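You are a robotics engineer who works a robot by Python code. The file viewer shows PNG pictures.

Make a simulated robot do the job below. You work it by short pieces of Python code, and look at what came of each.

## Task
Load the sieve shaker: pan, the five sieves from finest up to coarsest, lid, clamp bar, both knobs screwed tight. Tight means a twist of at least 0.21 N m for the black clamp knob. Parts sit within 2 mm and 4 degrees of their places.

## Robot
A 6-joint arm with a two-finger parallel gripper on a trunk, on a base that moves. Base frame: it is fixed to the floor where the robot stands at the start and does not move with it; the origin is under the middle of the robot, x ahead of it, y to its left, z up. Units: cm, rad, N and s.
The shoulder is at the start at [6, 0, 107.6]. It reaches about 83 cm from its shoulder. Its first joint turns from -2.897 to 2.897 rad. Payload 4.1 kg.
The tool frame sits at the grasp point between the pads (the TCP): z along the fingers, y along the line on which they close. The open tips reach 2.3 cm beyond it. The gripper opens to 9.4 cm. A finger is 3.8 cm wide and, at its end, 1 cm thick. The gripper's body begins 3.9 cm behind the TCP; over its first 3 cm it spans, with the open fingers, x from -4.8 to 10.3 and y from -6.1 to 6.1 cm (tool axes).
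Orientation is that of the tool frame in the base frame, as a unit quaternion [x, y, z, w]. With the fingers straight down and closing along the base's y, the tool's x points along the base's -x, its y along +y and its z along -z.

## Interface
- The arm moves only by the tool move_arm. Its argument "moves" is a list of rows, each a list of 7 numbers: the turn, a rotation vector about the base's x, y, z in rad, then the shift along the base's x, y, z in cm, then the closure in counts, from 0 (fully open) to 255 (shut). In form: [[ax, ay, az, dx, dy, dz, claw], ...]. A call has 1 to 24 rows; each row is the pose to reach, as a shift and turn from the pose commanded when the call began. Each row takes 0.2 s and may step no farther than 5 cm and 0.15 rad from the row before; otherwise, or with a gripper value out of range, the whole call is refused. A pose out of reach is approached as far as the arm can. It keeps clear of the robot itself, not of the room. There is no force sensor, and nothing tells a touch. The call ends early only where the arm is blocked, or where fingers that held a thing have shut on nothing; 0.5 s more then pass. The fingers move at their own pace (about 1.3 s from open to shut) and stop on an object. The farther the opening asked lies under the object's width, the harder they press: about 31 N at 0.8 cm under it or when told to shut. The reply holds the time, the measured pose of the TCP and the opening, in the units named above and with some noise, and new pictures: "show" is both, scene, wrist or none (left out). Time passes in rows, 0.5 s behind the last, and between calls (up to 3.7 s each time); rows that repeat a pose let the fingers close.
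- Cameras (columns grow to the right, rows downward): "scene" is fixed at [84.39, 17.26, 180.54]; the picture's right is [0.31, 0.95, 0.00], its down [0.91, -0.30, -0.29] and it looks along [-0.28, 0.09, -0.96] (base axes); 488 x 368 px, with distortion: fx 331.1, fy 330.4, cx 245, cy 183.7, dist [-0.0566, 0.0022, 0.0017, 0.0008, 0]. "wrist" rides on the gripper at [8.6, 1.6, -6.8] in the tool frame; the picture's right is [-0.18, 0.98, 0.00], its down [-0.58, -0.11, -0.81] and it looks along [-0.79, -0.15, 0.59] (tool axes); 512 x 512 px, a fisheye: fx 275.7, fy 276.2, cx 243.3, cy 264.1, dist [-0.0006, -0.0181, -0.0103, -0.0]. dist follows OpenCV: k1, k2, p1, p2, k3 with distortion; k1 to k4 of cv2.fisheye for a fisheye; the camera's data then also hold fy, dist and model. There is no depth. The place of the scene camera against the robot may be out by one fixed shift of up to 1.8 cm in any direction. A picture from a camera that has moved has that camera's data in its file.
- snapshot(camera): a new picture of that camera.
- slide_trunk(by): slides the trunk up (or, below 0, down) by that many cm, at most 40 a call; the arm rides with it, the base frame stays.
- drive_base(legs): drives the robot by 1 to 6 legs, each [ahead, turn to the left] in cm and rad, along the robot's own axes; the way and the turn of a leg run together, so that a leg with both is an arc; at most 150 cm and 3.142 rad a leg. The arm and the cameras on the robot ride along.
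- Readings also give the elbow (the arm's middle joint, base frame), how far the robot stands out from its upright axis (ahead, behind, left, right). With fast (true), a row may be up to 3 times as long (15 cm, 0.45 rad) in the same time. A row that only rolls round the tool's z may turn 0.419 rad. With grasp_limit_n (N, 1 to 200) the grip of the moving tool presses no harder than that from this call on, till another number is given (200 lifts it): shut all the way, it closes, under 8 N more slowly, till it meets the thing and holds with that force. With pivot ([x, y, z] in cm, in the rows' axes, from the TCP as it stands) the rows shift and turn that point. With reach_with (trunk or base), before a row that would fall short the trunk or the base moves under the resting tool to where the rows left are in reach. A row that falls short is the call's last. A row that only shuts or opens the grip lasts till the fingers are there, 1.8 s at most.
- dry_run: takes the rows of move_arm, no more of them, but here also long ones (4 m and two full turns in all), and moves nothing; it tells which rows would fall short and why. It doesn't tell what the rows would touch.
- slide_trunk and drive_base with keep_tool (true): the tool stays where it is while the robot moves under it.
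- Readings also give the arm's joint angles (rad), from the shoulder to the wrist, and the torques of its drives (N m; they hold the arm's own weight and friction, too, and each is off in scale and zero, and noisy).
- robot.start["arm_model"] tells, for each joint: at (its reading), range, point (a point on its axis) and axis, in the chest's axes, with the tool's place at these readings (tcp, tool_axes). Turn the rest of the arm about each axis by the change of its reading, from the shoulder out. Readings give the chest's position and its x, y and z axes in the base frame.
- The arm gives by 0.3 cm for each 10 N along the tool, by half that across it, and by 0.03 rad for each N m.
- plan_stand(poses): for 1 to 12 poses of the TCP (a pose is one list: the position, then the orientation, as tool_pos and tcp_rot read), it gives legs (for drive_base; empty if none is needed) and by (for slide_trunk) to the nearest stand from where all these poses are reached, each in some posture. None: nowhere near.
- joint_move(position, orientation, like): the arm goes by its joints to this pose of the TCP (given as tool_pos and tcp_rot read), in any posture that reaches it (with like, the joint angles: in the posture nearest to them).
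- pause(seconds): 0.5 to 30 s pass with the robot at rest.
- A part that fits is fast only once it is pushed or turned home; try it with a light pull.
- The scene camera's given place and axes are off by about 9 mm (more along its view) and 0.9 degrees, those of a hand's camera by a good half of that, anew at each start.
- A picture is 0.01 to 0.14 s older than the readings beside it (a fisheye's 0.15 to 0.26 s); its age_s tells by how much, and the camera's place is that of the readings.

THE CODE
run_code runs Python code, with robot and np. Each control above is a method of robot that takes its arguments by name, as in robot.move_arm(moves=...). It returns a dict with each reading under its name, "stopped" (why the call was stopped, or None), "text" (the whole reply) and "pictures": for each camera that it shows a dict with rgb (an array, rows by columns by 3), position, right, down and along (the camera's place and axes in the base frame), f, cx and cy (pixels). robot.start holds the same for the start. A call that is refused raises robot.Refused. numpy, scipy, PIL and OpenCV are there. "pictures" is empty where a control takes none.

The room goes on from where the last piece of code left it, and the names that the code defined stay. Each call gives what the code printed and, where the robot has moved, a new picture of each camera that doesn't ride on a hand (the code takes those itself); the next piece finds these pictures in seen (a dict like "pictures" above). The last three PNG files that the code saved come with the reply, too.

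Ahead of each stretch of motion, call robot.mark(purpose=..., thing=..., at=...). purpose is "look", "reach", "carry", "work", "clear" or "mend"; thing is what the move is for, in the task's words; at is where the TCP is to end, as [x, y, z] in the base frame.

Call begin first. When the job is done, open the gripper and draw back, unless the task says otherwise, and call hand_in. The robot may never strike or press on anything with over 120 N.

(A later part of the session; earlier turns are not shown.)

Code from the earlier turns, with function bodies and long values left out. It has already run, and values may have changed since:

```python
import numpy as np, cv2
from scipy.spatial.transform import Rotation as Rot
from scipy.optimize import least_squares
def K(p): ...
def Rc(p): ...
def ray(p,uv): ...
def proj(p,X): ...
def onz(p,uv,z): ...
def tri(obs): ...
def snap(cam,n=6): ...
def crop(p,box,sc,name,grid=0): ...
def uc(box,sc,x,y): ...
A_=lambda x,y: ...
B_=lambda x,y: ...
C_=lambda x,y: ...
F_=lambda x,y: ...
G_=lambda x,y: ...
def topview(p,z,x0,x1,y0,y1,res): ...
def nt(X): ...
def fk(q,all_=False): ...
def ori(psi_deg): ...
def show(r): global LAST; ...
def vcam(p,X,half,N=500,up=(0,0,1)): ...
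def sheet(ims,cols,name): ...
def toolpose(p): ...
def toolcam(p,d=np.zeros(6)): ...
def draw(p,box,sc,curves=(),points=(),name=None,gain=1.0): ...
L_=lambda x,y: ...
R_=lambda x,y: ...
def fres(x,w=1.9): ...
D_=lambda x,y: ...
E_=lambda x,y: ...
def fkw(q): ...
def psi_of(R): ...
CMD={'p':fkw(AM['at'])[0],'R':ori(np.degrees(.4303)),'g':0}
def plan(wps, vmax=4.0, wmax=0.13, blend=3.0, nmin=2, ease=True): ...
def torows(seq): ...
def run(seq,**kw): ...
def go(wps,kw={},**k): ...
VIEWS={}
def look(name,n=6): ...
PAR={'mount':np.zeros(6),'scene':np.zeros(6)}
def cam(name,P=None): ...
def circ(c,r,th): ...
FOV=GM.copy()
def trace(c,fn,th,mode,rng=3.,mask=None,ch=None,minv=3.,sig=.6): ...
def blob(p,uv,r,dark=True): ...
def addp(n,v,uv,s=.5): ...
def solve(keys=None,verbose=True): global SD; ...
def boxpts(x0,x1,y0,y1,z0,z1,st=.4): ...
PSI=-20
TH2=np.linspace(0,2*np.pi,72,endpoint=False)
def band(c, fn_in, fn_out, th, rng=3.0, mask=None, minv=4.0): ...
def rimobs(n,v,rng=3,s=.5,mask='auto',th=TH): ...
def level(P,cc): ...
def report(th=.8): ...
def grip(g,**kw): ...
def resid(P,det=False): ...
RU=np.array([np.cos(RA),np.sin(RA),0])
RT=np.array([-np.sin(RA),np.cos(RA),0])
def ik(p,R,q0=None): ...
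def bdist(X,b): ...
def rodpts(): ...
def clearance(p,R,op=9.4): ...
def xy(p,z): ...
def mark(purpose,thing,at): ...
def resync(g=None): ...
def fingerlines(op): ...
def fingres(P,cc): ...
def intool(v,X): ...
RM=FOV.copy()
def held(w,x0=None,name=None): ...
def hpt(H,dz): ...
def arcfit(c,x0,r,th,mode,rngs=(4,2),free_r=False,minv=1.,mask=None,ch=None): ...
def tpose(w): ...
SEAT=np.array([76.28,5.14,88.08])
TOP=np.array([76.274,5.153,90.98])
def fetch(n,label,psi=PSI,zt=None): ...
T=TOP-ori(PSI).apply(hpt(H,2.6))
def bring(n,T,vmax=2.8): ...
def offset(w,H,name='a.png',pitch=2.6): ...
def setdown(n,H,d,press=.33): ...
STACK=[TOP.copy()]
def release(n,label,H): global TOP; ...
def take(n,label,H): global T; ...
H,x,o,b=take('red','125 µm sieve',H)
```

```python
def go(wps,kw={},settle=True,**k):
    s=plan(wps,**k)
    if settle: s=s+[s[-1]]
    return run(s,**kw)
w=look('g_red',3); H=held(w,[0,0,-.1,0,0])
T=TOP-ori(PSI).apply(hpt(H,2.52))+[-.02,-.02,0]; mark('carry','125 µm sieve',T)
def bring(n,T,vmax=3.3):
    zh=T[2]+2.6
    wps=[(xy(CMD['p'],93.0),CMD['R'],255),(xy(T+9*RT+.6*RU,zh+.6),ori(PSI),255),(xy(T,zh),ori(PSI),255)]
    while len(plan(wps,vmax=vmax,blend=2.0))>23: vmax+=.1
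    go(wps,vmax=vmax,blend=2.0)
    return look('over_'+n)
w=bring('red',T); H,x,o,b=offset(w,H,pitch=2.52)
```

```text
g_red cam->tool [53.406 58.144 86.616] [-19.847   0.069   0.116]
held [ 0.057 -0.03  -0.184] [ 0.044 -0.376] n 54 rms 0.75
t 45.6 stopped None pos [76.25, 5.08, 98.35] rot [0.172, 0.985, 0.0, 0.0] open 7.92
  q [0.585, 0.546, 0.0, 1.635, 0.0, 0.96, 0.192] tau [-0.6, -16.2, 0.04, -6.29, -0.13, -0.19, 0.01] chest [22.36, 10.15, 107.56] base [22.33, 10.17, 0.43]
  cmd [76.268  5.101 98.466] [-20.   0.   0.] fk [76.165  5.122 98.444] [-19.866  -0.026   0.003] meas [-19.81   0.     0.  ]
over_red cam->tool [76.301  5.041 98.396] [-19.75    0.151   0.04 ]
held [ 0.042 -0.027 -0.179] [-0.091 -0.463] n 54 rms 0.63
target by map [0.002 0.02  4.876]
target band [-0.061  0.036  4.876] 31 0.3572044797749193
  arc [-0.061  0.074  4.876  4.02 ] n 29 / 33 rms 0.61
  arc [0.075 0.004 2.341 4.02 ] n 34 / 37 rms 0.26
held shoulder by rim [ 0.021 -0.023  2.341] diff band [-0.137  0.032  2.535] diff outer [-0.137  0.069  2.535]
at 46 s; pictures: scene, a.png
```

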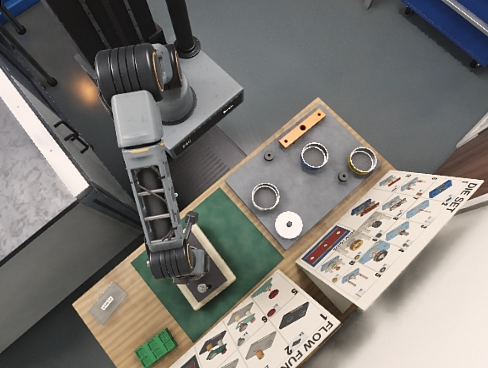

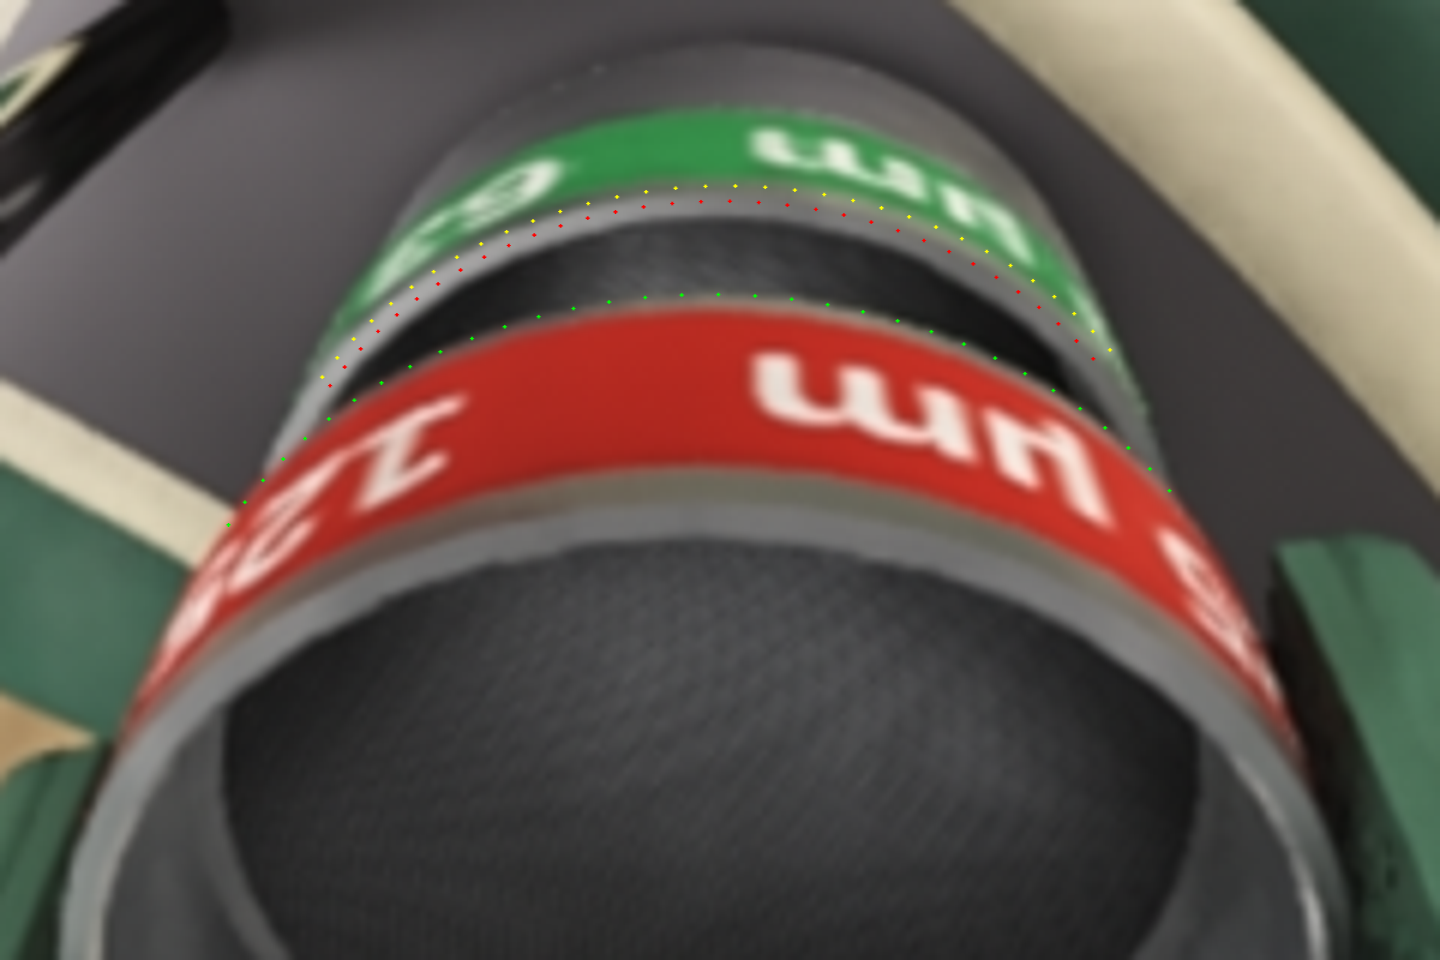

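```python
def offset2(w,H,name=None):
    c=toolcam(w,PAR['mount']); tp,tR=tpose(w); st=tR.inv().apply(TOP-tp); print('target by map',st)
    i=arcfit(c,st,3.78,np.radians(np.arange(-36,58,3.)),'abs',rngs=(3,1.5))
    hi=arcfit(c,H[:3],3.78,np.radians(np.arange(-36,58,3.)),'abs',rngs=(3,1.5))
    b=arcfit(c,hpt(H,2.52),4.02,np.radians(np.arange(-45,66,3.)),'abs',rngs=(1.6,1.2))
    print('inner-inner',i[:3]-hi[:3],'inner-shoulder',i[:3]-b[:3],'inner-rimfit',i[:3]-hpt(H,2.52))
    d=i[:3]-(hi[:3]+b[:3]+hpt(H,2.52))/3; d[2]=i[2]-b[2]; print('d',d)
    th=np.radians(np.arange(-36,58,3.))
    if name: draw(c,(100,40,380,300),4,[(proj(c,circ(i[:3],3.78,th)),(255,0,0)),(proj(c,circ(hi[:3],3.78,th)),(255,255,0)),(proj(c,circ(b[:3],4.02,th)),(0,255,0))],name=name)
    return d
d=offset2(w,H)
sv=TOP.copy(); TOP=STACK[0]; offset2(VIEWS['over_green'],held(VIEWS['over_green'])); TOP=sv
```

```text
target by map [0.002 0.02  4.876]
  arc [-0.053 -0.028  4.876  3.78 ] n 32 / 32 rms 0.16
  arc [ 0.083 -0.033 -0.179  3.78 ] n 32 / 32 rms 0.25
  arc [0.075 0.004 2.341 4.02 ] n 34 / 37 rms 0.26
inner-inner [-0.136  0.005  5.055] inner-shoulder [-0.128 -0.032  2.535] inner-rimfit [-0.074 -0.005  2.535]
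d [-0.113 -0.01   2.535]
held [-0.01  -0.027  0.071] [-0.039 -0.745] n 57 rms 0.75
target by map [0.001 0.002 5.303]
  arc [ 0.083 -0.088  5.303  3.78 ] n 32 / 32 rms 0.2
  arc [ 0.041 -0.026  0.071  3.78 ] n 32 / 32 rms 0.35
  arc [-0.063  0.044  2.591  4.02 ] n 12 / 37 rms 0.51
inner-inner [ 0.042 -0.062  5.232] inner-shoulder [ 0.146 -0.133  2.713] inner-rimfit [ 0.126 -0.063  2.713]
d [ 0.105 -0.086  2.713]
at 46 s; pictures: none, as the robot has not moved
```

```python
H=setdown('red',H,[-.11,-.005,2.535],press=.28)
```

```text
expected z 95.93140709490132
t 47.3 stopped None pos [76.28, 5.12, 95.85] rot [0.172, 0.985, 0.001, 0.0] open 7.92
  q [0.586, 0.593, 0.0, 1.642, 0.002, 0.906, 0.188] tau [0.77, -12.67, -0.2, -4.36, -0.31, -0.14, -0.05] chest [22.31, 10.19, 107.58] base [22.33, 10.17, 0.432]
  cmd [76.37   5.059 95.651] [-20.   0.   0.] fk [76.377  5.068 95.931] [-19.764  -0.009   0.092] meas [-19.81    0.02    0.113]
set_red cam->tool [76.436  4.961 96.021] [-19.788   0.106   0.099]
held [ 0.043 -0.03  -0.19 ] [-0.043 -0.636] n 55 rms 0.76
tool [76.364  5.05  95.944] rim in base [76.314  5.036 96.134] pitch 2.6035997865244127
at 47 s; pictures: scene, a.png
```

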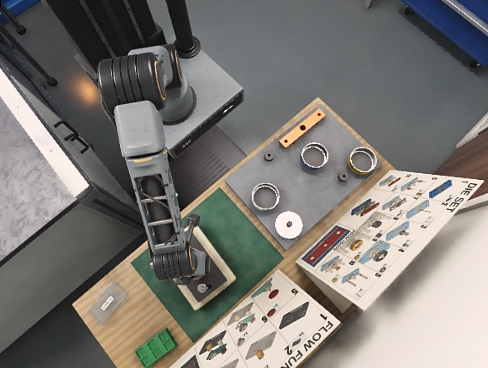

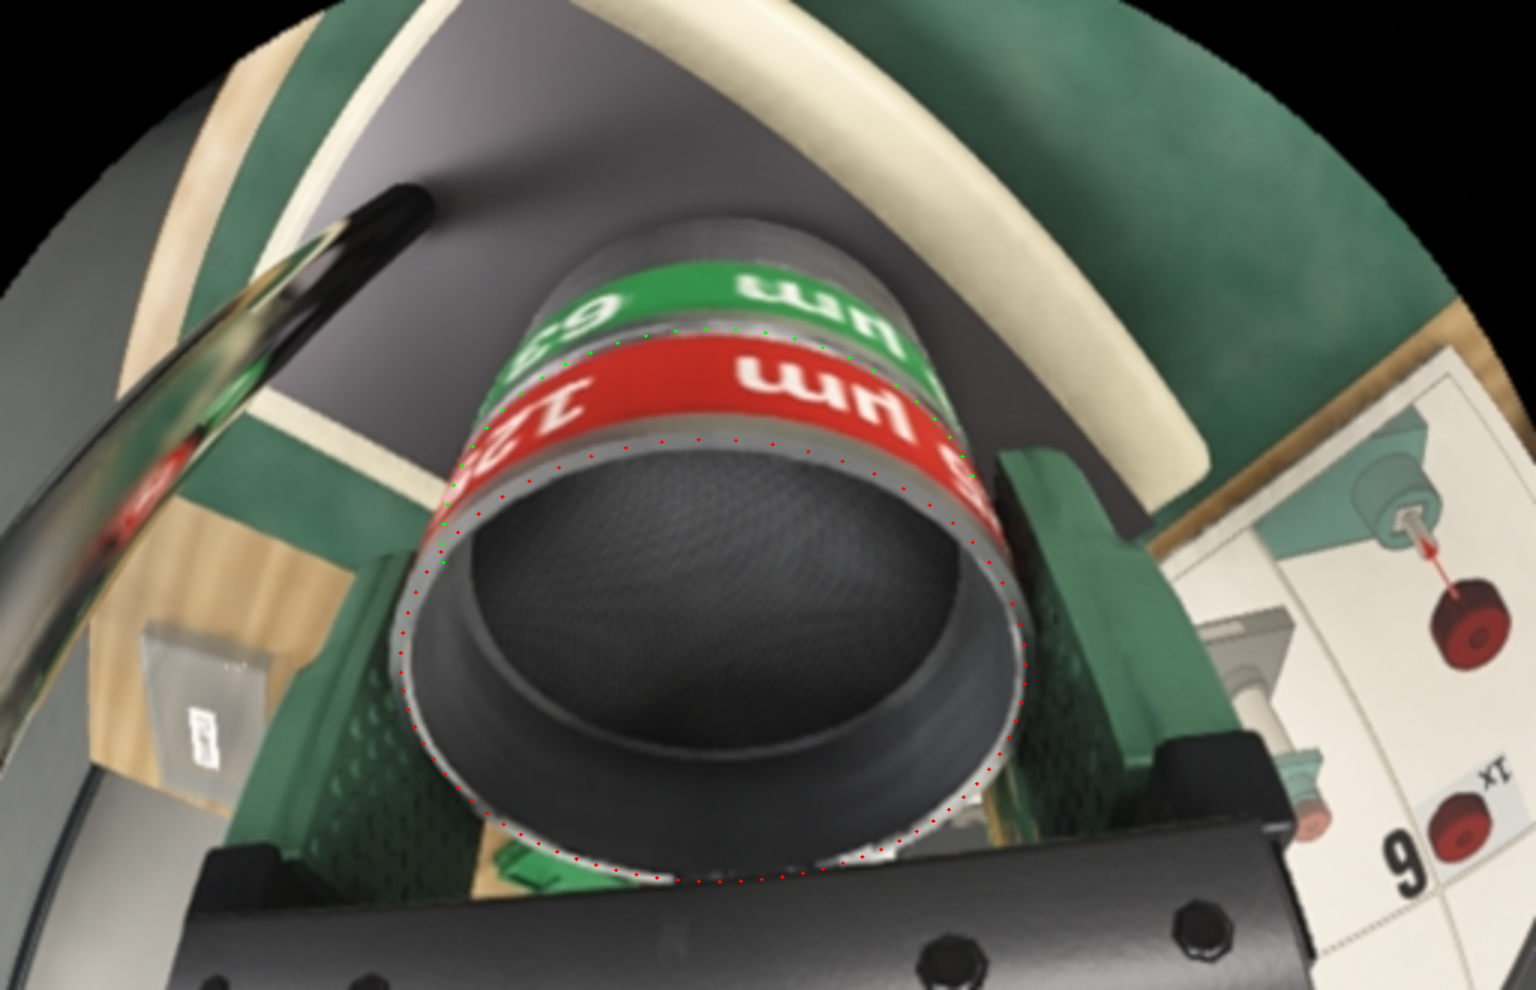

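```python
def fetch(n,label,psi=PSI):
    c=PAR['c_'+n]; z0=CMD['p'][2]+4.2; mark('reach',label,c); vmax=3.4
    wps=[(xy(CMD['p'],z0),ori(PSI),0),(xy(SEAT+9*RT+.5*RU,z0+.5),ori(PSI),0),(xy(c,93.5),ori(psi),0),(xy(c,c[2]+.1),ori(psi),0)]
    while len(plan(wps,vmax=vmax,blend=1.8))>23: vmax+=.1
    go(wps,vmax=vmax,blend=1.8)
    w=look('pre_'+n); h=held(w,None,'a.png'); tp,tR=tpose(w); print('rim in base',tp+tR.apply(h[:3]))
    return h
for z in (100.2,102.7,105.2,107.7):
    print(z,[min(clearance(xy(SEAT+s*RT+s*.055*RU,z),ori(PSI))[0].values()) for s in (0,1,2,3,4,5,6)])
release('red','125 µm sieve',H)
H=fetch('white','250 µm sieve')
```

```text
100.2 [1.79, 1.23, 0.93, 0.93, 0.99, 1.45, 2.14]
102.7 [2.39, 1.87, 1.33, 0.93, 0.99, 1.45, 2.14]
105.2 [2.49, 1.91, 1.33, 0.93, 0.99, 1.45, 2.14]
107.7 [2.65, 2.11, 1.6, 1.29, 1.34, 1.7, 2.32]
t 48.2 stopped None pos [76.28, 5.1, 95.83] rot [0.172, 0.985, 0.001, 0.0] open 9.41
  q [0.586, 0.592, 0.0, 1.646, 0.002, 0.904, 0.188] tau [-0.54, -15.77, 0.04, -6.27, -0.02, -0.13, -0.04] chest [22.35, 10.16, 107.56] base [22.33, 10.17, 0.43]
  cmd [76.37   5.059 95.944] [-20.   0.   0.] fk [76.283  5.083 95.866] [-19.765   0.048   0.081] meas [-19.81    0.02    0.113]
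rel_red cam->tool [76.423  4.938 95.999] [-19.81    0.117   0.094]
held [ 0.059 -0.002 -0.215] [ 0.111 -0.36 ] n 54 rms 0.64
TOP [76.273  5.058 96.124] pitch 2.593723546579895
t 51.5 stopped None pos [64.15, 30.51, 86.61] rot [0.172, 0.985, 0.001, 0.0] open 9.41
  q [-0.028, 0.588, 0.0, 2.026, 0.002, 0.527, 0.803] tau [-0.73, -14.02, 0.14, -4.39, 0.04, -0.18, -0.04] chest [22.36, 10.17, 107.57] base [22.33, 10.17, 0.43]
  cmd [64.085 30.476 86.778] [-20.   0.   0.] fk [64.006 30.577 86.665] [-19.85    0.025   0.06 ] meas [-19.81    0.02    0.113]
pre_white cam->tool [64.189 30.524 86.74 ] [-19.815  -0.022   0.109]
held [0.159 0.05  0.089] [ 2.031 -3.51 ] n 46 rms 0.83
rim in base [63.983 30.638 86.593]
at 51 s; pictures: scene, b.png, a.png
```

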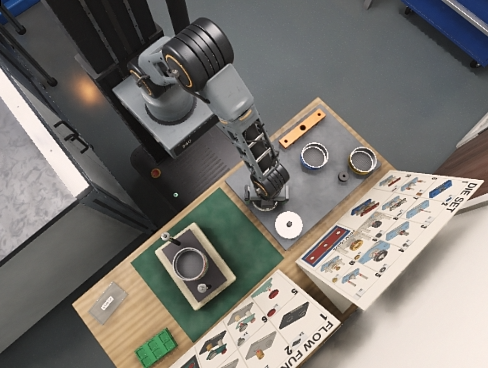

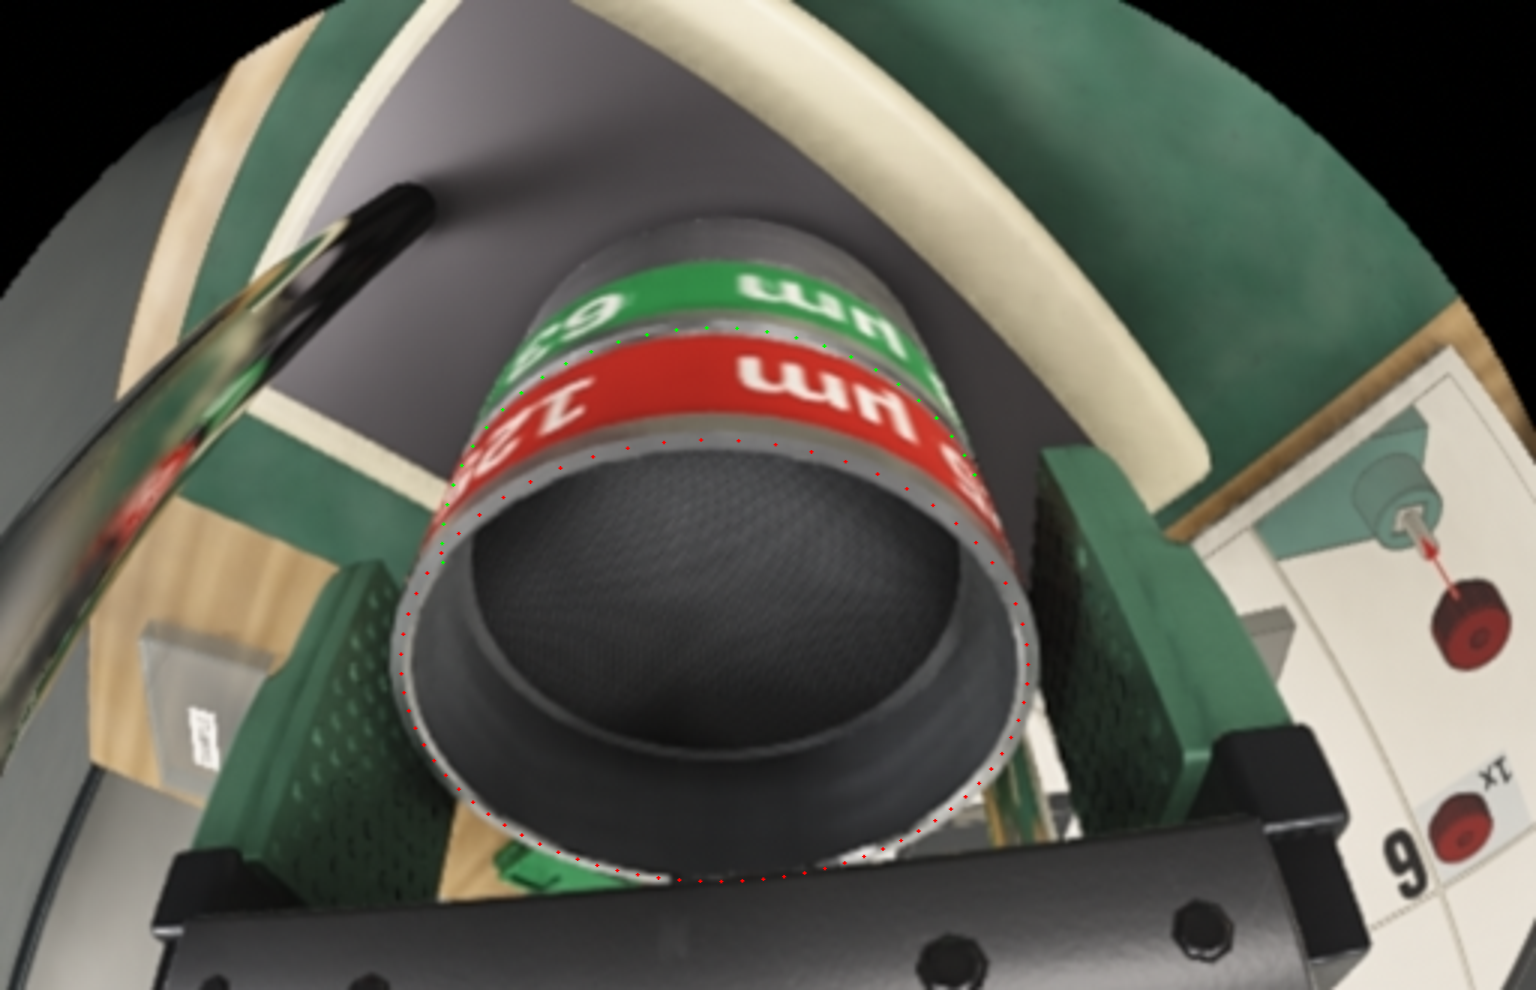

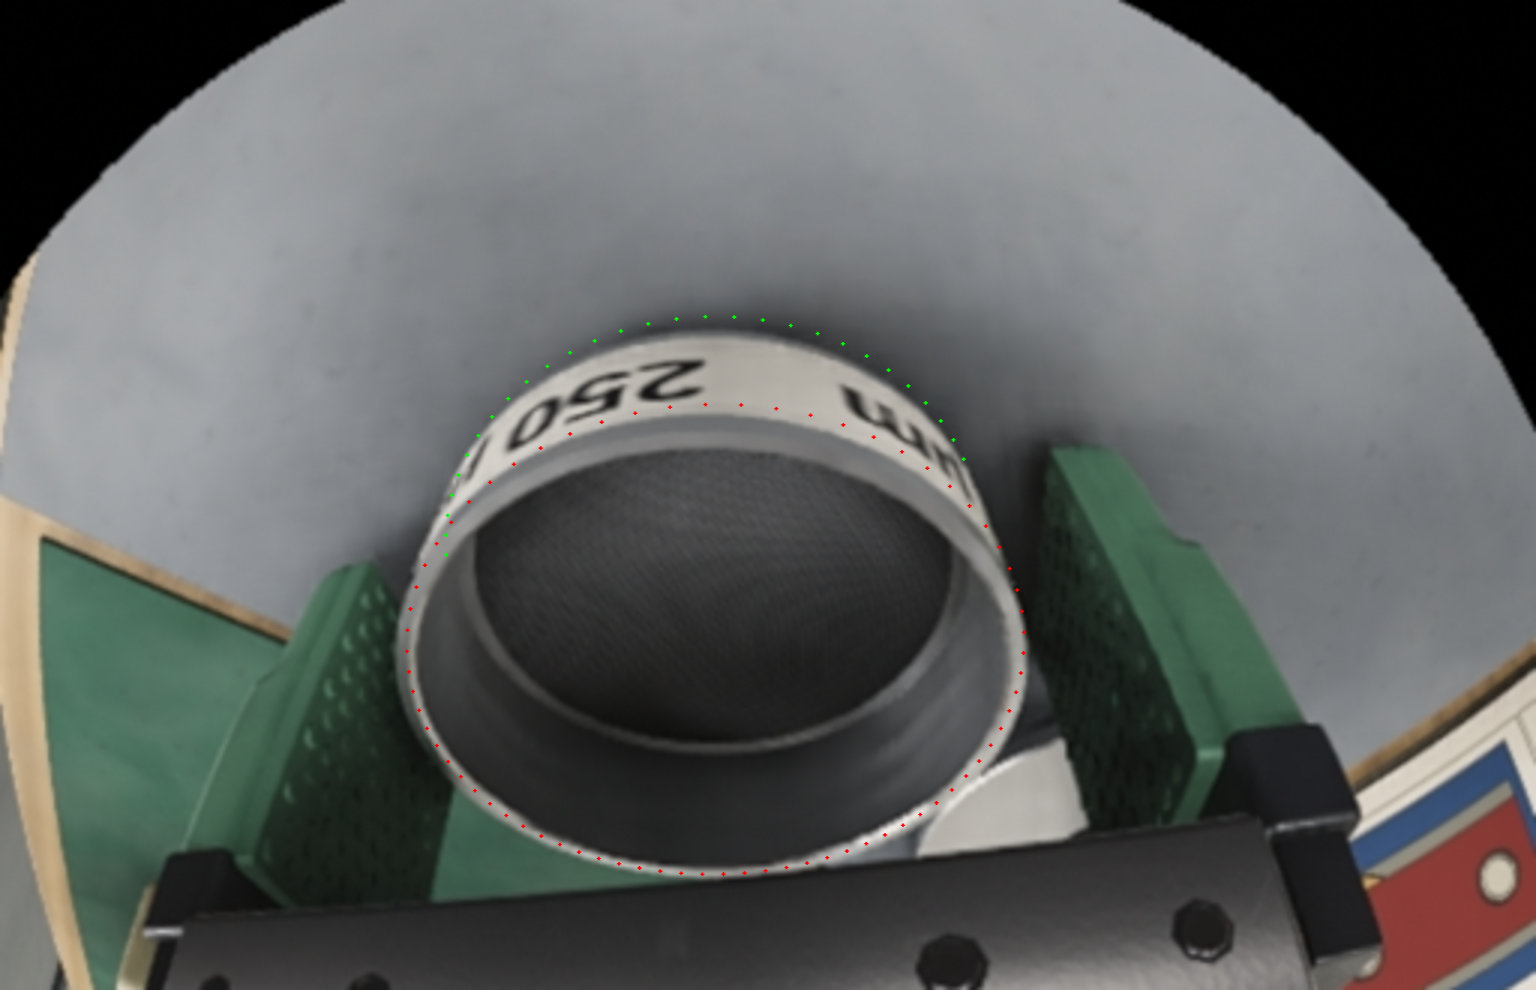

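```python
def held(w,x0=None,name=None):
    c=toolcam(w,PAR['mount']); x=np.array([0,0,.05,0,0.]) if x0 is None else np.array(x0,float); ri=3.785
    fn=lambda x,r,t,dz=0: x[:3]+Rot.from_rotvec([x[3],x[4],0]).apply(circ([0,0,dz],r,t))
    for rng in(5.5,3,1.8):
        a=trace(c,lambda t:fn(x,ri,t),TH2,1,rng,RM,minv=3)
        s=least_squares(lambda y:np.r_[((proj(c,fn(y,ri,a[:,0]))-a[:,1:3])*a[:,3:5]).sum(1)/.4,y[3]/.004,y[4]/.05],x,loss='soft_l1'); x=s.x
    print('held',x[:3],np.degrees(x[3:]),'n',len(a),'rms',round(float(np.sqrt(np.mean(s.fun**2)))*.4,2))
    if name: draw(c,(0,0,512,330),2,[(proj(c,fn(x,ri,TH2)),(255,0,0)),(proj(c,fn(x,4.02,TH2[np.cos(TH2)>.3],2.55)),(0,255,0))],name=name)
    return x
for n in ['pre_green','g_green','over_green','rel_green','pre_red','over_red','rel_red']: print(n,end=' '); held(VIEWS[n])
H=held(VIEWS['pre_white'],None,'a.png')
```

```text
pre_green held [ 0.094 -0.031  0.123] [ 0.195 -0.621] n 64 rms 0.6
g_green held [ 0.003 -0.033  0.102] [ 0.019 -0.951] n 60 rms 0.51
over_green held [-0.012 -0.03   0.1  ] [ 0.017 -1.145] n 60 rms 0.44
rel_green held [ 0.014 -0.016  0.054] [ 0.037 -0.868] n 60 rms 0.48
pre_red held [-0.124 -0.16   0.276] [ 0.085 -0.694] n 64 rms 0.51
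over_red held [ 0.036 -0.031 -0.153] [ 0.005 -0.884] n 57 rms 0.38
rel_red held [ 0.047 -0.006 -0.176] [ 0.221 -0.775] n 57 rms 0.42
held [-0.051 -0.068  0.069] [-0.016 -0.081] n 60 rms 0.6
at 51 s; pictures: a.png
```

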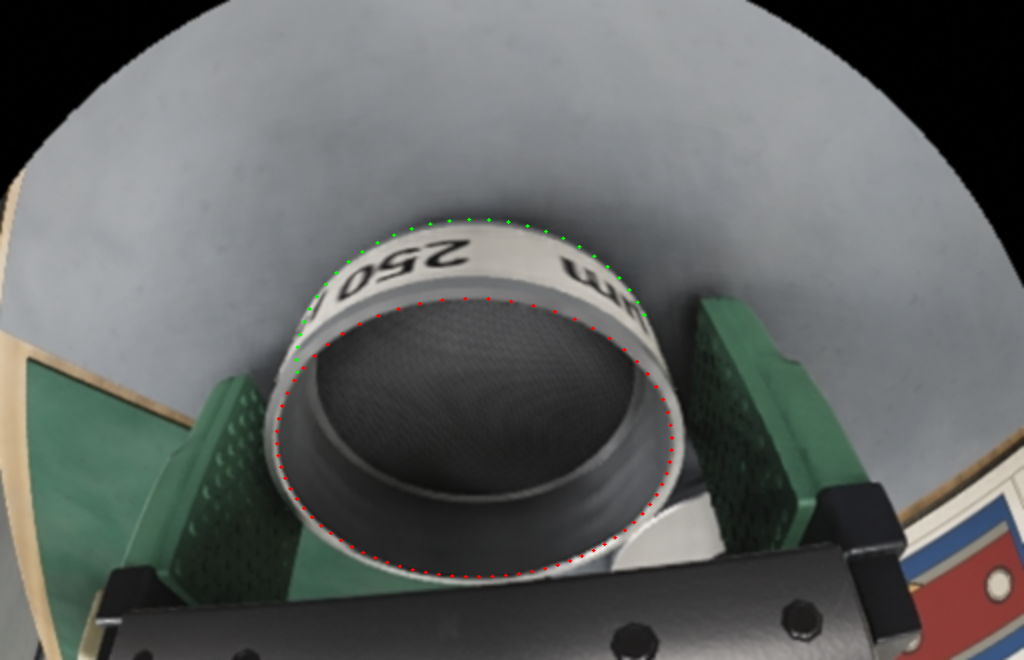

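```python
PITCH=2.56
def offset2(w,H,name='a.png'):
    c=toolcam(w,PAR['mount']); tp,tR=tpose(w); st=tR.inv().apply(TOP-tp); print('target by map',st)
    th=np.radians(np.arange(-36,58,3.))
    i=arcfit(c,st,3.785,th,1,rngs=(3,1.5))
    hi=arcfit(c,H[:3]-[0,0,.03],3.785,th,1,rngs=(3,1.5))
    print('inner-inner',i[:3]-hi[:3],'inner-rimfit',i[:3]-H[:3])
    d=i[:3]-(hi[:3]+H[:3])/2; d[2]=i[2]-hi[2]-PITCH; print('d',d)
    if name: draw(c,(100,40,380,300),3,[(proj(c,circ(i[:3],3.785,th)),(255,0,0)),(proj(c,circ(hi[:3],3.785,th)),(255,255,0))],name=name)
    return d
def take(n,label,H):
    global T
    grip(255); w=look('g_'+n,3); h=held(w,[H[0],0,H[2],0,0])
    assert 7.7<LAST['opening']<8.05 and -.25<h[2]<.25
    T=TOP-ori(PSI).apply(h[:3]+[0,0,PITCH])+[.04,-.01,0]; mark('carry',label,T)
    w=bring(n,T,2.9); h=held(w,h); return h,offset2(w,h)
H,d=take('white','250 µm sieve',H)
```

```text
t 52.6 stopped None pos [64.13, 30.53, 86.65] rot [0.172, 0.985, 0.001, 0.0] open 7.96
  q [-0.028, 0.586, 0.0, 2.026, 0.002, 0.529, 0.803] tau [-0.29, -14.07, -0.15, -4.31, 0.1, -0.08, -0.09] chest [22.35, 10.17, 107.57] base [22.33, 10.17, 0.43]
  cmd [64.085 30.476 86.778] [-20.   0.   0.] fk [64.012 30.58  86.746] [-19.85    0.025   0.06 ] meas [-19.81    0.02    0.113]
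g_white cam->tool [64.159 30.537 86.788] [-19.791  -0.008   0.103]
held [-0.098 -0.026  0.064] [ 0.147 -0.556] n 60 rms 0.49
t 56.0 stopped None pos [76.21, 5.08, 101.09] rot [0.172, 0.985, 0.001, 0.0] open 7.96
  q [0.585, 0.504, 0.0, 1.609, 0.002, 1.026, 0.19] tau [0.06, -16.38, -0.1, -6.58, -0.13, -0.07, -0.06] chest [22.36, 10.15, 107.56] base [22.33, 10.17, 0.43]
  cmd [ 76.23    5.106 101.348] [-20.   0.   0.] fk [ 76.188   5.149 101.287] [-19.811  -0.12    0.121] meas [-19.81    0.02    0.113]
over_white cam->tool [ 76.31    5.062 101.185] [-19.78    0.081   0.105]
held [-0.116 -0.03   0.059] [ 0.042 -0.916] n 59 rms 0.48
target by map [-0.049 -0.034  5.073]
  arc [-0.139 -0.115  5.073  3.785] n 32 / 32 rms 0.22
  arc [-0.073 -0.023  0.029  3.785] n 32 / 32 rms 0.15
inner-inner [-0.066 -0.092  5.045] inner-rimfit [-0.024 -0.085  5.015]
d [-0.045 -0.088  2.485]
at 56 s; pictures: scene, a.png
```

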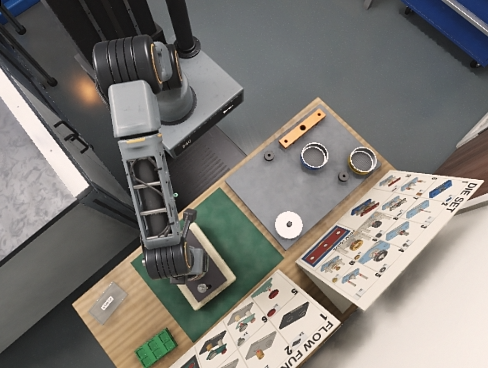

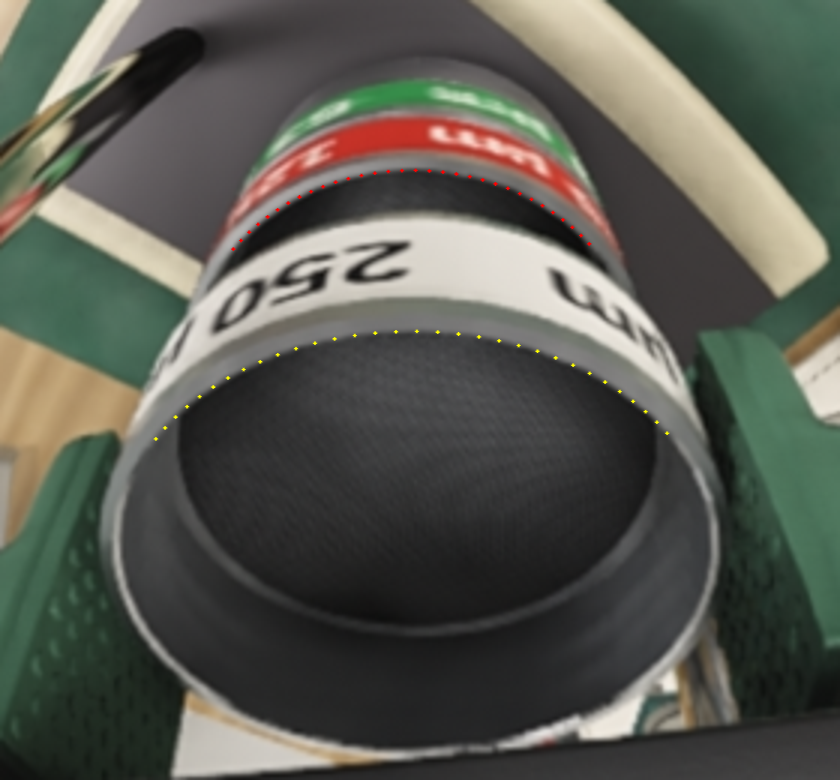

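```python
d[2]=2.6
H=setdown('white',H,d,press=.28)
```

```text
expected z 98.74787407219925
t 57.7 stopped None pos [76.11, 4.95, 98.77] rot [0.172, 0.985, 0.001, 0.0] open 7.96
  q [0.588, 0.545, 0.0, 1.63, 0.002, 0.967, 0.188] tau [-0.29, -13.39, -0.2, -5.7, -0.2, -0.48, -0.01] chest [22.32, 10.17, 107.58] base [22.33, 10.17, 0.43]
  cmd [76.242  5.007 98.468] [-20.   0.   0.] fk [76.201  4.997 98.642] [-19.873   0.048   0.085] meas [-19.81    0.02    0.113]
set_white cam->tool [76.397  4.993 98.72 ] [-19.813   0.101   0.147]
held [-0.116 -0.03   0.06 ] [ 0.044 -0.96 ] n 59 rms 0.43
tool [76.236  4.98  98.721] rim in base [76.335  4.913 98.661] pitch 2.5368209107808894
at 58 s; pictures: scene, a.png
```

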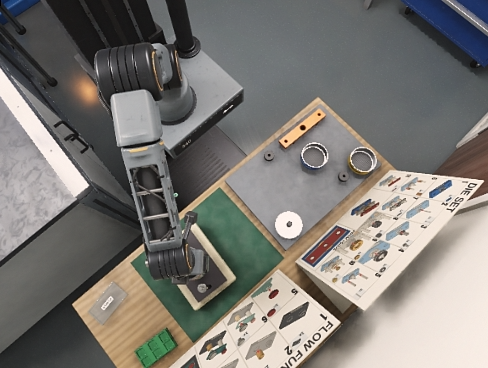

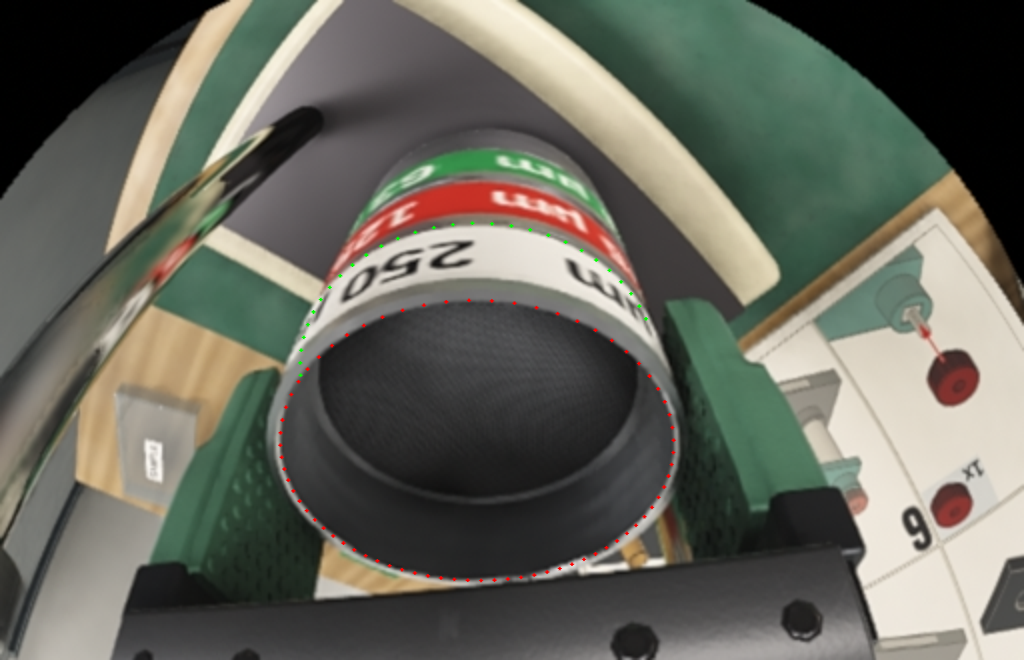

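```python
def chroma(w):
    q=dict(w); im=w['img']; s=im.max(2)-im.min(2); q['img']=np.repeat(s[...,None],3,2); return q
def rodfit(c,x0,zs,r=.45,rngs=(5,2),verbose=True,mask=FOV,free_r=True):
    # silhouette edges of an upright rod (c in base frame)
    x=np.r_[x0[:2],r].astype(float)
    def edge(x,z,sg):
        v=x[:2]-c['position'][:2]; D=np.linalg.norm(v); v=v/D; n=np.array([-v[1],v[0]]); s=x[2]/D
        p=x[:2]+x[2]*(sg*np.sqrt(1-s*s)*n-s*v); return np.c_[np.full(len(z),p[0]),np.full(len(z),p[1]),z]
    for rng in rngs:
        A=[trace(c,lambda z:edge(x,z,sg),zs,'abs',rng,mask,minv=2) for sg in(-1,1)]
        s=least_squares(lambda y:np.concatenate([((proj(c,edge(y,a[:,0],sg))-a[:,1:3])*a[:,3:5]).sum(1)/.4 for a,sg in zip(A,(-1,1))]+[[(y[2]-r)/(.1 if free_r else .001)],(y[:2]-x0[:2])/.1]),x,loss='cauchy',x_scale='jac'); x=s.x
    if verbose: print('  rod',x,[len(a) for a in A],round(float(np.median(np.abs(s.fun)))*.4,2))
    return x
for n in ['W12','rel_green','rel_red','set_white']:
    print(n); w=VIEWS[n]; c=cam(n); rodfit(c,PAR['p_rod1b'],np.arange(88.6,c['position'][2]-4,.3))
    tp,tR=tpose(w); h=held(w); print('  top',tp+tR.apply(h[:3]))
    ang=np.radians(160+np.arange(-50,40,3.))
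    for nm,zt in [('green',93.53),('red',96.1)]:
        if zt<tp[2]+1:
            print('  ',nm,end=''); arcfit(chroma(c),[76.26,5.08,zt-.3],4.03,ang,'abs',rngs=(2.5,1.5),minv=5)
            print('  ',nm,end=''); arcfit(chroma(c),[76.26,5.08,zt-2.3],4.03,ang,'abs',rngs=(2.5,1.5),minv=5)
```

```text
W12
  rod [69.454  2.816  0.519] [5, 16] 0.1
held [-0.081  0.    -0.09 ] [ 0.107 -1.188] n 56 rms 0.66
  top [76.296  5.13  90.929]
rel_green
  rod [69.397  2.819  0.576] [24, 25] 0.19
held [ 0.014 -0.016  0.054] [ 0.037 -0.868] n 60 rms 0.48
  top [76.244  5.083 93.493]
   green  arc [76.229  5.129 93.23   4.03 ] n 30 / 30 rms 0.27
   green  arc [76.217  5.081 91.23   4.03 ] n 30 / 30 rms 0.34
rel_red
  rod [69.404  2.817  0.515] [15, 34] 0.24
held [ 0.047 -0.006 -0.176] [ 0.221 -0.775] n 57 rms 0.42
  top [76.282  5.05  96.084]
   green  arc [76.234  5.296 93.23   4.03 ] n 20 / 30 rms 0.69
   green  arc [76.163  5.129 91.23   4.03 ] n 30 / 30 rms 0.33
   red  arc [76.277  5.069 95.8    4.03 ] n 30 / 30 rms 0.2
   red  arc [76.263  5.061 93.8    4.03 ] n 30 / 30 rms 0.23
set_white
  rod [69.44   2.816  0.582] [39, 41] 0.24
held [-0.116 -0.03   0.059] [ 0.052 -0.955] n 59 rms 0.43
  top [76.335  4.913 98.661]
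   green  arc [76.294  5.119 93.23   4.03 ] n 26 / 30 rms 0.47
   green  arc [76.257  5.12  91.23   4.03 ] n 30 / 30 rms 0.27
   red  arc [76.337  5.016 95.8    4.03 ] n 30 / 30 rms 0.24
   red  arc [76.313  5.004 93.8    4.03 ] n 30 / 30 rms 0.23
at 58 s; pictures: none, as the robot has not moved
```

```python
AX=np.array([76.28,5.12])
T=xy(CMD['p']+[-.03,.19,0],98.8)
run([(T,ori(PSI),255)]*2)
w=look('set_white'); H=held(w,H); tp,tR=tpose(w); print(tp+tR.apply(H[:3]))
c=cam('set_white'); rodfit(c,PAR['p_rod1b'],np.arange(88.6,c['position'][2]-4,.3))
for zt in (91.23,93.8,95.8): arcfit(chroma(c),[76.26,5.08,zt],4.03,ang,'abs',rngs=(2.5,1.5),minv=5)
```

```text
t 58.3 stopped None pos [76.15, 5.07, 98.74] rot [0.172, 0.985, 0.0, 0.001] open 7.96
  q [0.585, 0.539, 0.0, 1.635, 0.002, 0.967, 0.19] tau [-0.25, -16.22, -0.36, -6.5, 0.0, -0.11, -0.07] chest [22.34, 10.16, 107.55] base [22.33, 10.17, 0.43]
  cmd [76.212  5.197 98.8  ] [-20.   0.   0.] fk [76.11   5.16  98.787] [-19.816  -0.008   0.096] meas [-19.81   -0.113   0.02 ]
set_white cam->tool [76.253  5.078 98.972] [-19.745  -0.027   0.067]
held [-0.115 -0.03   0.06 ] [ 0.051 -0.93 ] n 59 rms 0.45
[76.269  5.036 98.783]
  rod [69.478  2.812  0.435] [29, 41] 0.3
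  arc [76.175  5.144 91.23   4.03 ] n 30 / 30 rms 0.35
  arc [76.231  5.02  93.8    4.03 ] n 30 / 30 rms 0.3
  arc [76.261  5.035 95.8    4.03 ] n 30 / 30 rms 0.14
at 58 s; pictures: scene
```

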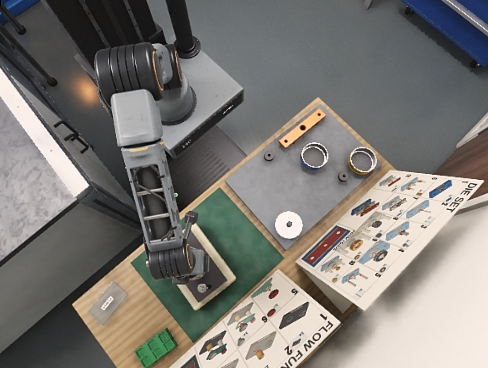

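```python
def release(n,label,H,ease=True,dxy=(0,0)):
    global TOP
    z=tpose(VIEWS['set_'+n])[0][2] if ease else CMD['p'][2]; T=xy(CMD['p'],z)+[dxy[0],dxy[1],0]; mark('clear',label,T+[0,0,4.2])
    run(([(T,ori(PSI),255)] if ease else [])+[(T,ori(PSI),0)])
    w=look('rel_'+n); h=held(w,H,'b.png'); tp,tR=tpose(w); new=tp+tR.apply(h[:3])+[0,0,.035]; print('TOP',new,'pitch',new[2]-TOP[2])
    assert LAST['opening']>9.2 and abs(new[2]-TOP[2]-2.56)<.2 and abs(np.degrees(h[4])+.8)<1.5
    TOP=new; STACK.append(TOP.copy())
release('white','250 µm sieve',H,ease=False)
H=fetch('blue','500 µm sieve')
```

```text
t 59.0 stopped None pos [76.18, 5.11, 98.76] rot [0.172, 0.985, 0.0, 0.001] open 9.41
  q [0.585, 0.539, 0.0, 1.635, 0.002, 0.967, 0.19] tau [-0.69, -15.13, -0.28, -6.82, -0.06, -0.01, -0.06] chest [22.35, 10.16, 107.57] base [22.33, 10.17, 0.43]
  cmd [76.212  5.197 98.8  ] [-20.   0.   0.] fk [76.11   5.16  98.787] [-19.816  -0.008   0.096] meas [-19.81   -0.113   0.02 ]
rel_white cam->tool [76.284  5.109 98.993] [-19.743  -0.033   0.072]
held [-0.091  0.035  0.137] [ 0.23  -0.613] n 60 rms 0.33
TOP [76.288  5.129 98.754] pitch 2.6304156429686714
t 63.4 stopped None pos [56.99, 49.17, 86.8] rot [0.172, 0.985, 0.0, 0.001] open 9.41
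  q [-0.466, 0.714, 0.0, 1.77, 0.0, 0.656, 1.243] tau [-0.89, -16.95, -0.11, -4.98, 0.02, -0.17, -0.03] chest [22.35, 10.18, 107.57] base [22.33, 10.17, 0.43]
  cmd [56.861 49.072 86.782] [-20.   0.   0.] fk [56.904 49.122 86.755] [-19.865  -0.026   0.079] meas [-19.81   -0.113   0.02 ]
pre_blue cam->tool [57.02  49.051 86.794] [-19.802  -0.04    0.075]
held [ 0.072 -0.088  0.184] [ 0.265 -0.424] n 64 rms 0.56
rim in base [56.874 49.056 86.609]
at 63 s; pictures: scene, b.png, a.png
```

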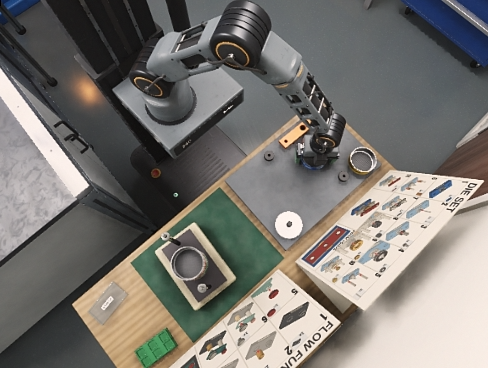

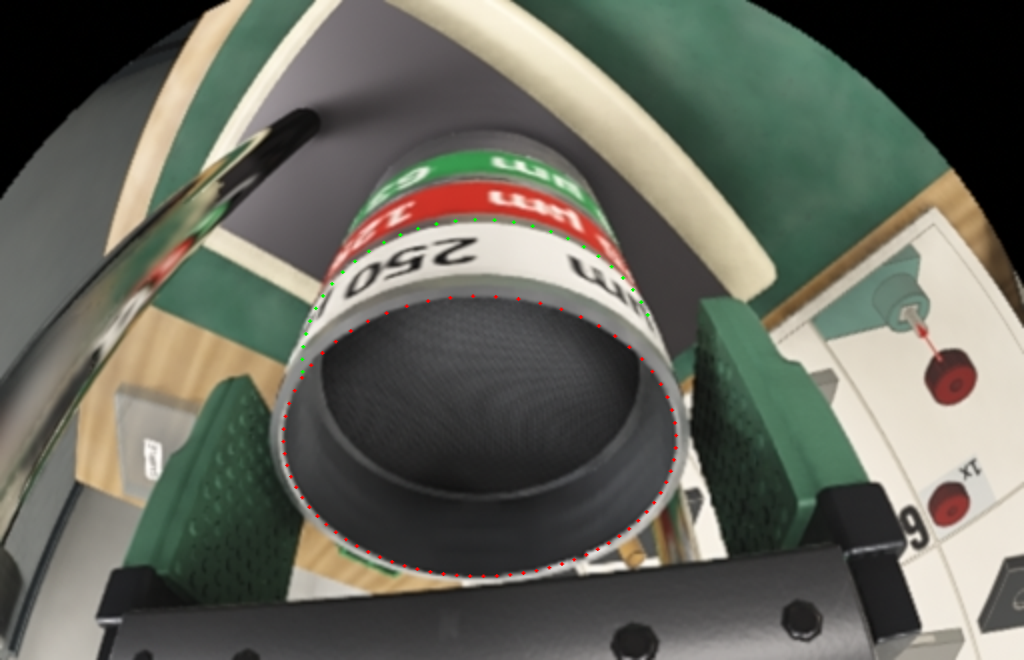

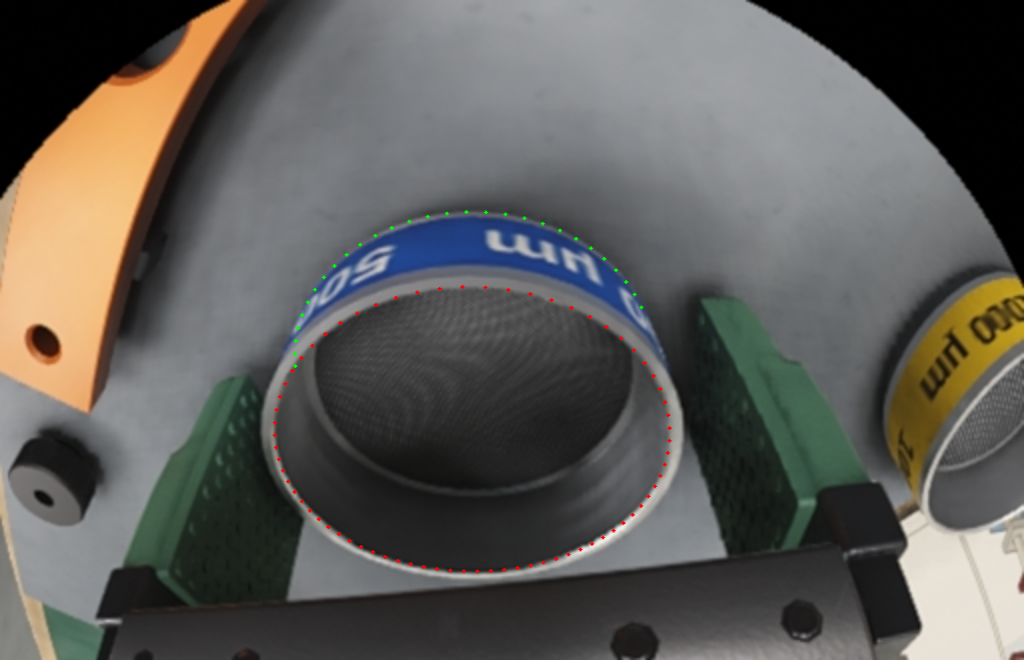

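```python
H,d=take('blue','500 µm sieve',H)
w=VIEWS['over_blue']; tp,tR=tpose(w); print('held in base',tp+tR.apply(H[:3]))
c=cam('over_blue'); rodfit(c,PAR['p_rod1b'],np.arange(88.6,101,.3),r=.5)
draw(c,(0,0,512,512),2,name='b.png');
```

```text
t 64.7 stopped None pos [56.96, 49.16, 86.8] rot [0.172, 0.985, 0.0, 0.001] open 7.94
  q [-0.466, 0.712, 0.0, 1.772, 0.0, 0.654, 1.243] tau [-0.68, -15.79, -0.23, -5.27, -0.1, -0.09, -0.01] chest [22.35, 10.17, 107.56] base [22.33, 10.17, 0.43]
  cmd [56.861 49.072 86.782] [-20.   0.   0.] fk [56.899 49.116 86.801] [-19.866  -0.063   0.187] meas [-19.81   -0.113   0.02 ]
g_blue cam->tool [57.005 49.039 86.794] [-19.789  -0.052   0.136]
held [-0.006 -0.028  0.088] [ 0.201 -0.645] n 60 rms 0.47
t 69.5 stopped None pos [76.43, 5.19, 103.93] rot [0.172, 0.985, 0.0, 0.001] open 7.94
  q [0.583, 0.475, 0.0, 1.569, 0.002, 1.096, 0.192] tau [-0.47, -15.27, -0.04, -7.09, -0.13, -0.1, -0.01] chest [22.35, 10.17, 107.57] base [22.33, 10.17, 0.43]
  cmd [ 76.332   5.147 104.002] [-20.   0.   0.] fk [ 76.346   5.225 103.958] [-19.804  -0.063   0.113] meas [-19.81   -0.113   0.02 ]
over_blue cam->tool [ 76.499   5.012 103.975] [-19.755   0.015   0.1  ]
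held [-0.022 -0.028  0.079] [ 0.135 -0.849] n 60 rms 0.45
target by map [ 0.127 -0.067  5.21 ]
  arc [ 0.075 -0.127  5.21   3.785] n 32 / 32 rms 0.18
  arc [ 0.021 -0.024  0.049  3.785] n 32 / 32 rms 0.24
inner-inner [ 0.054 -0.103  5.161] inner-rimfit [ 0.097 -0.099  5.131]
d [ 0.076 -0.101  2.601]
held in base [ 76.437   5.109 103.885]
  rod [69.487  2.815  0.579] [33, 39] 0.13
at 70 s; pictures: scene, a.png, b.png
```

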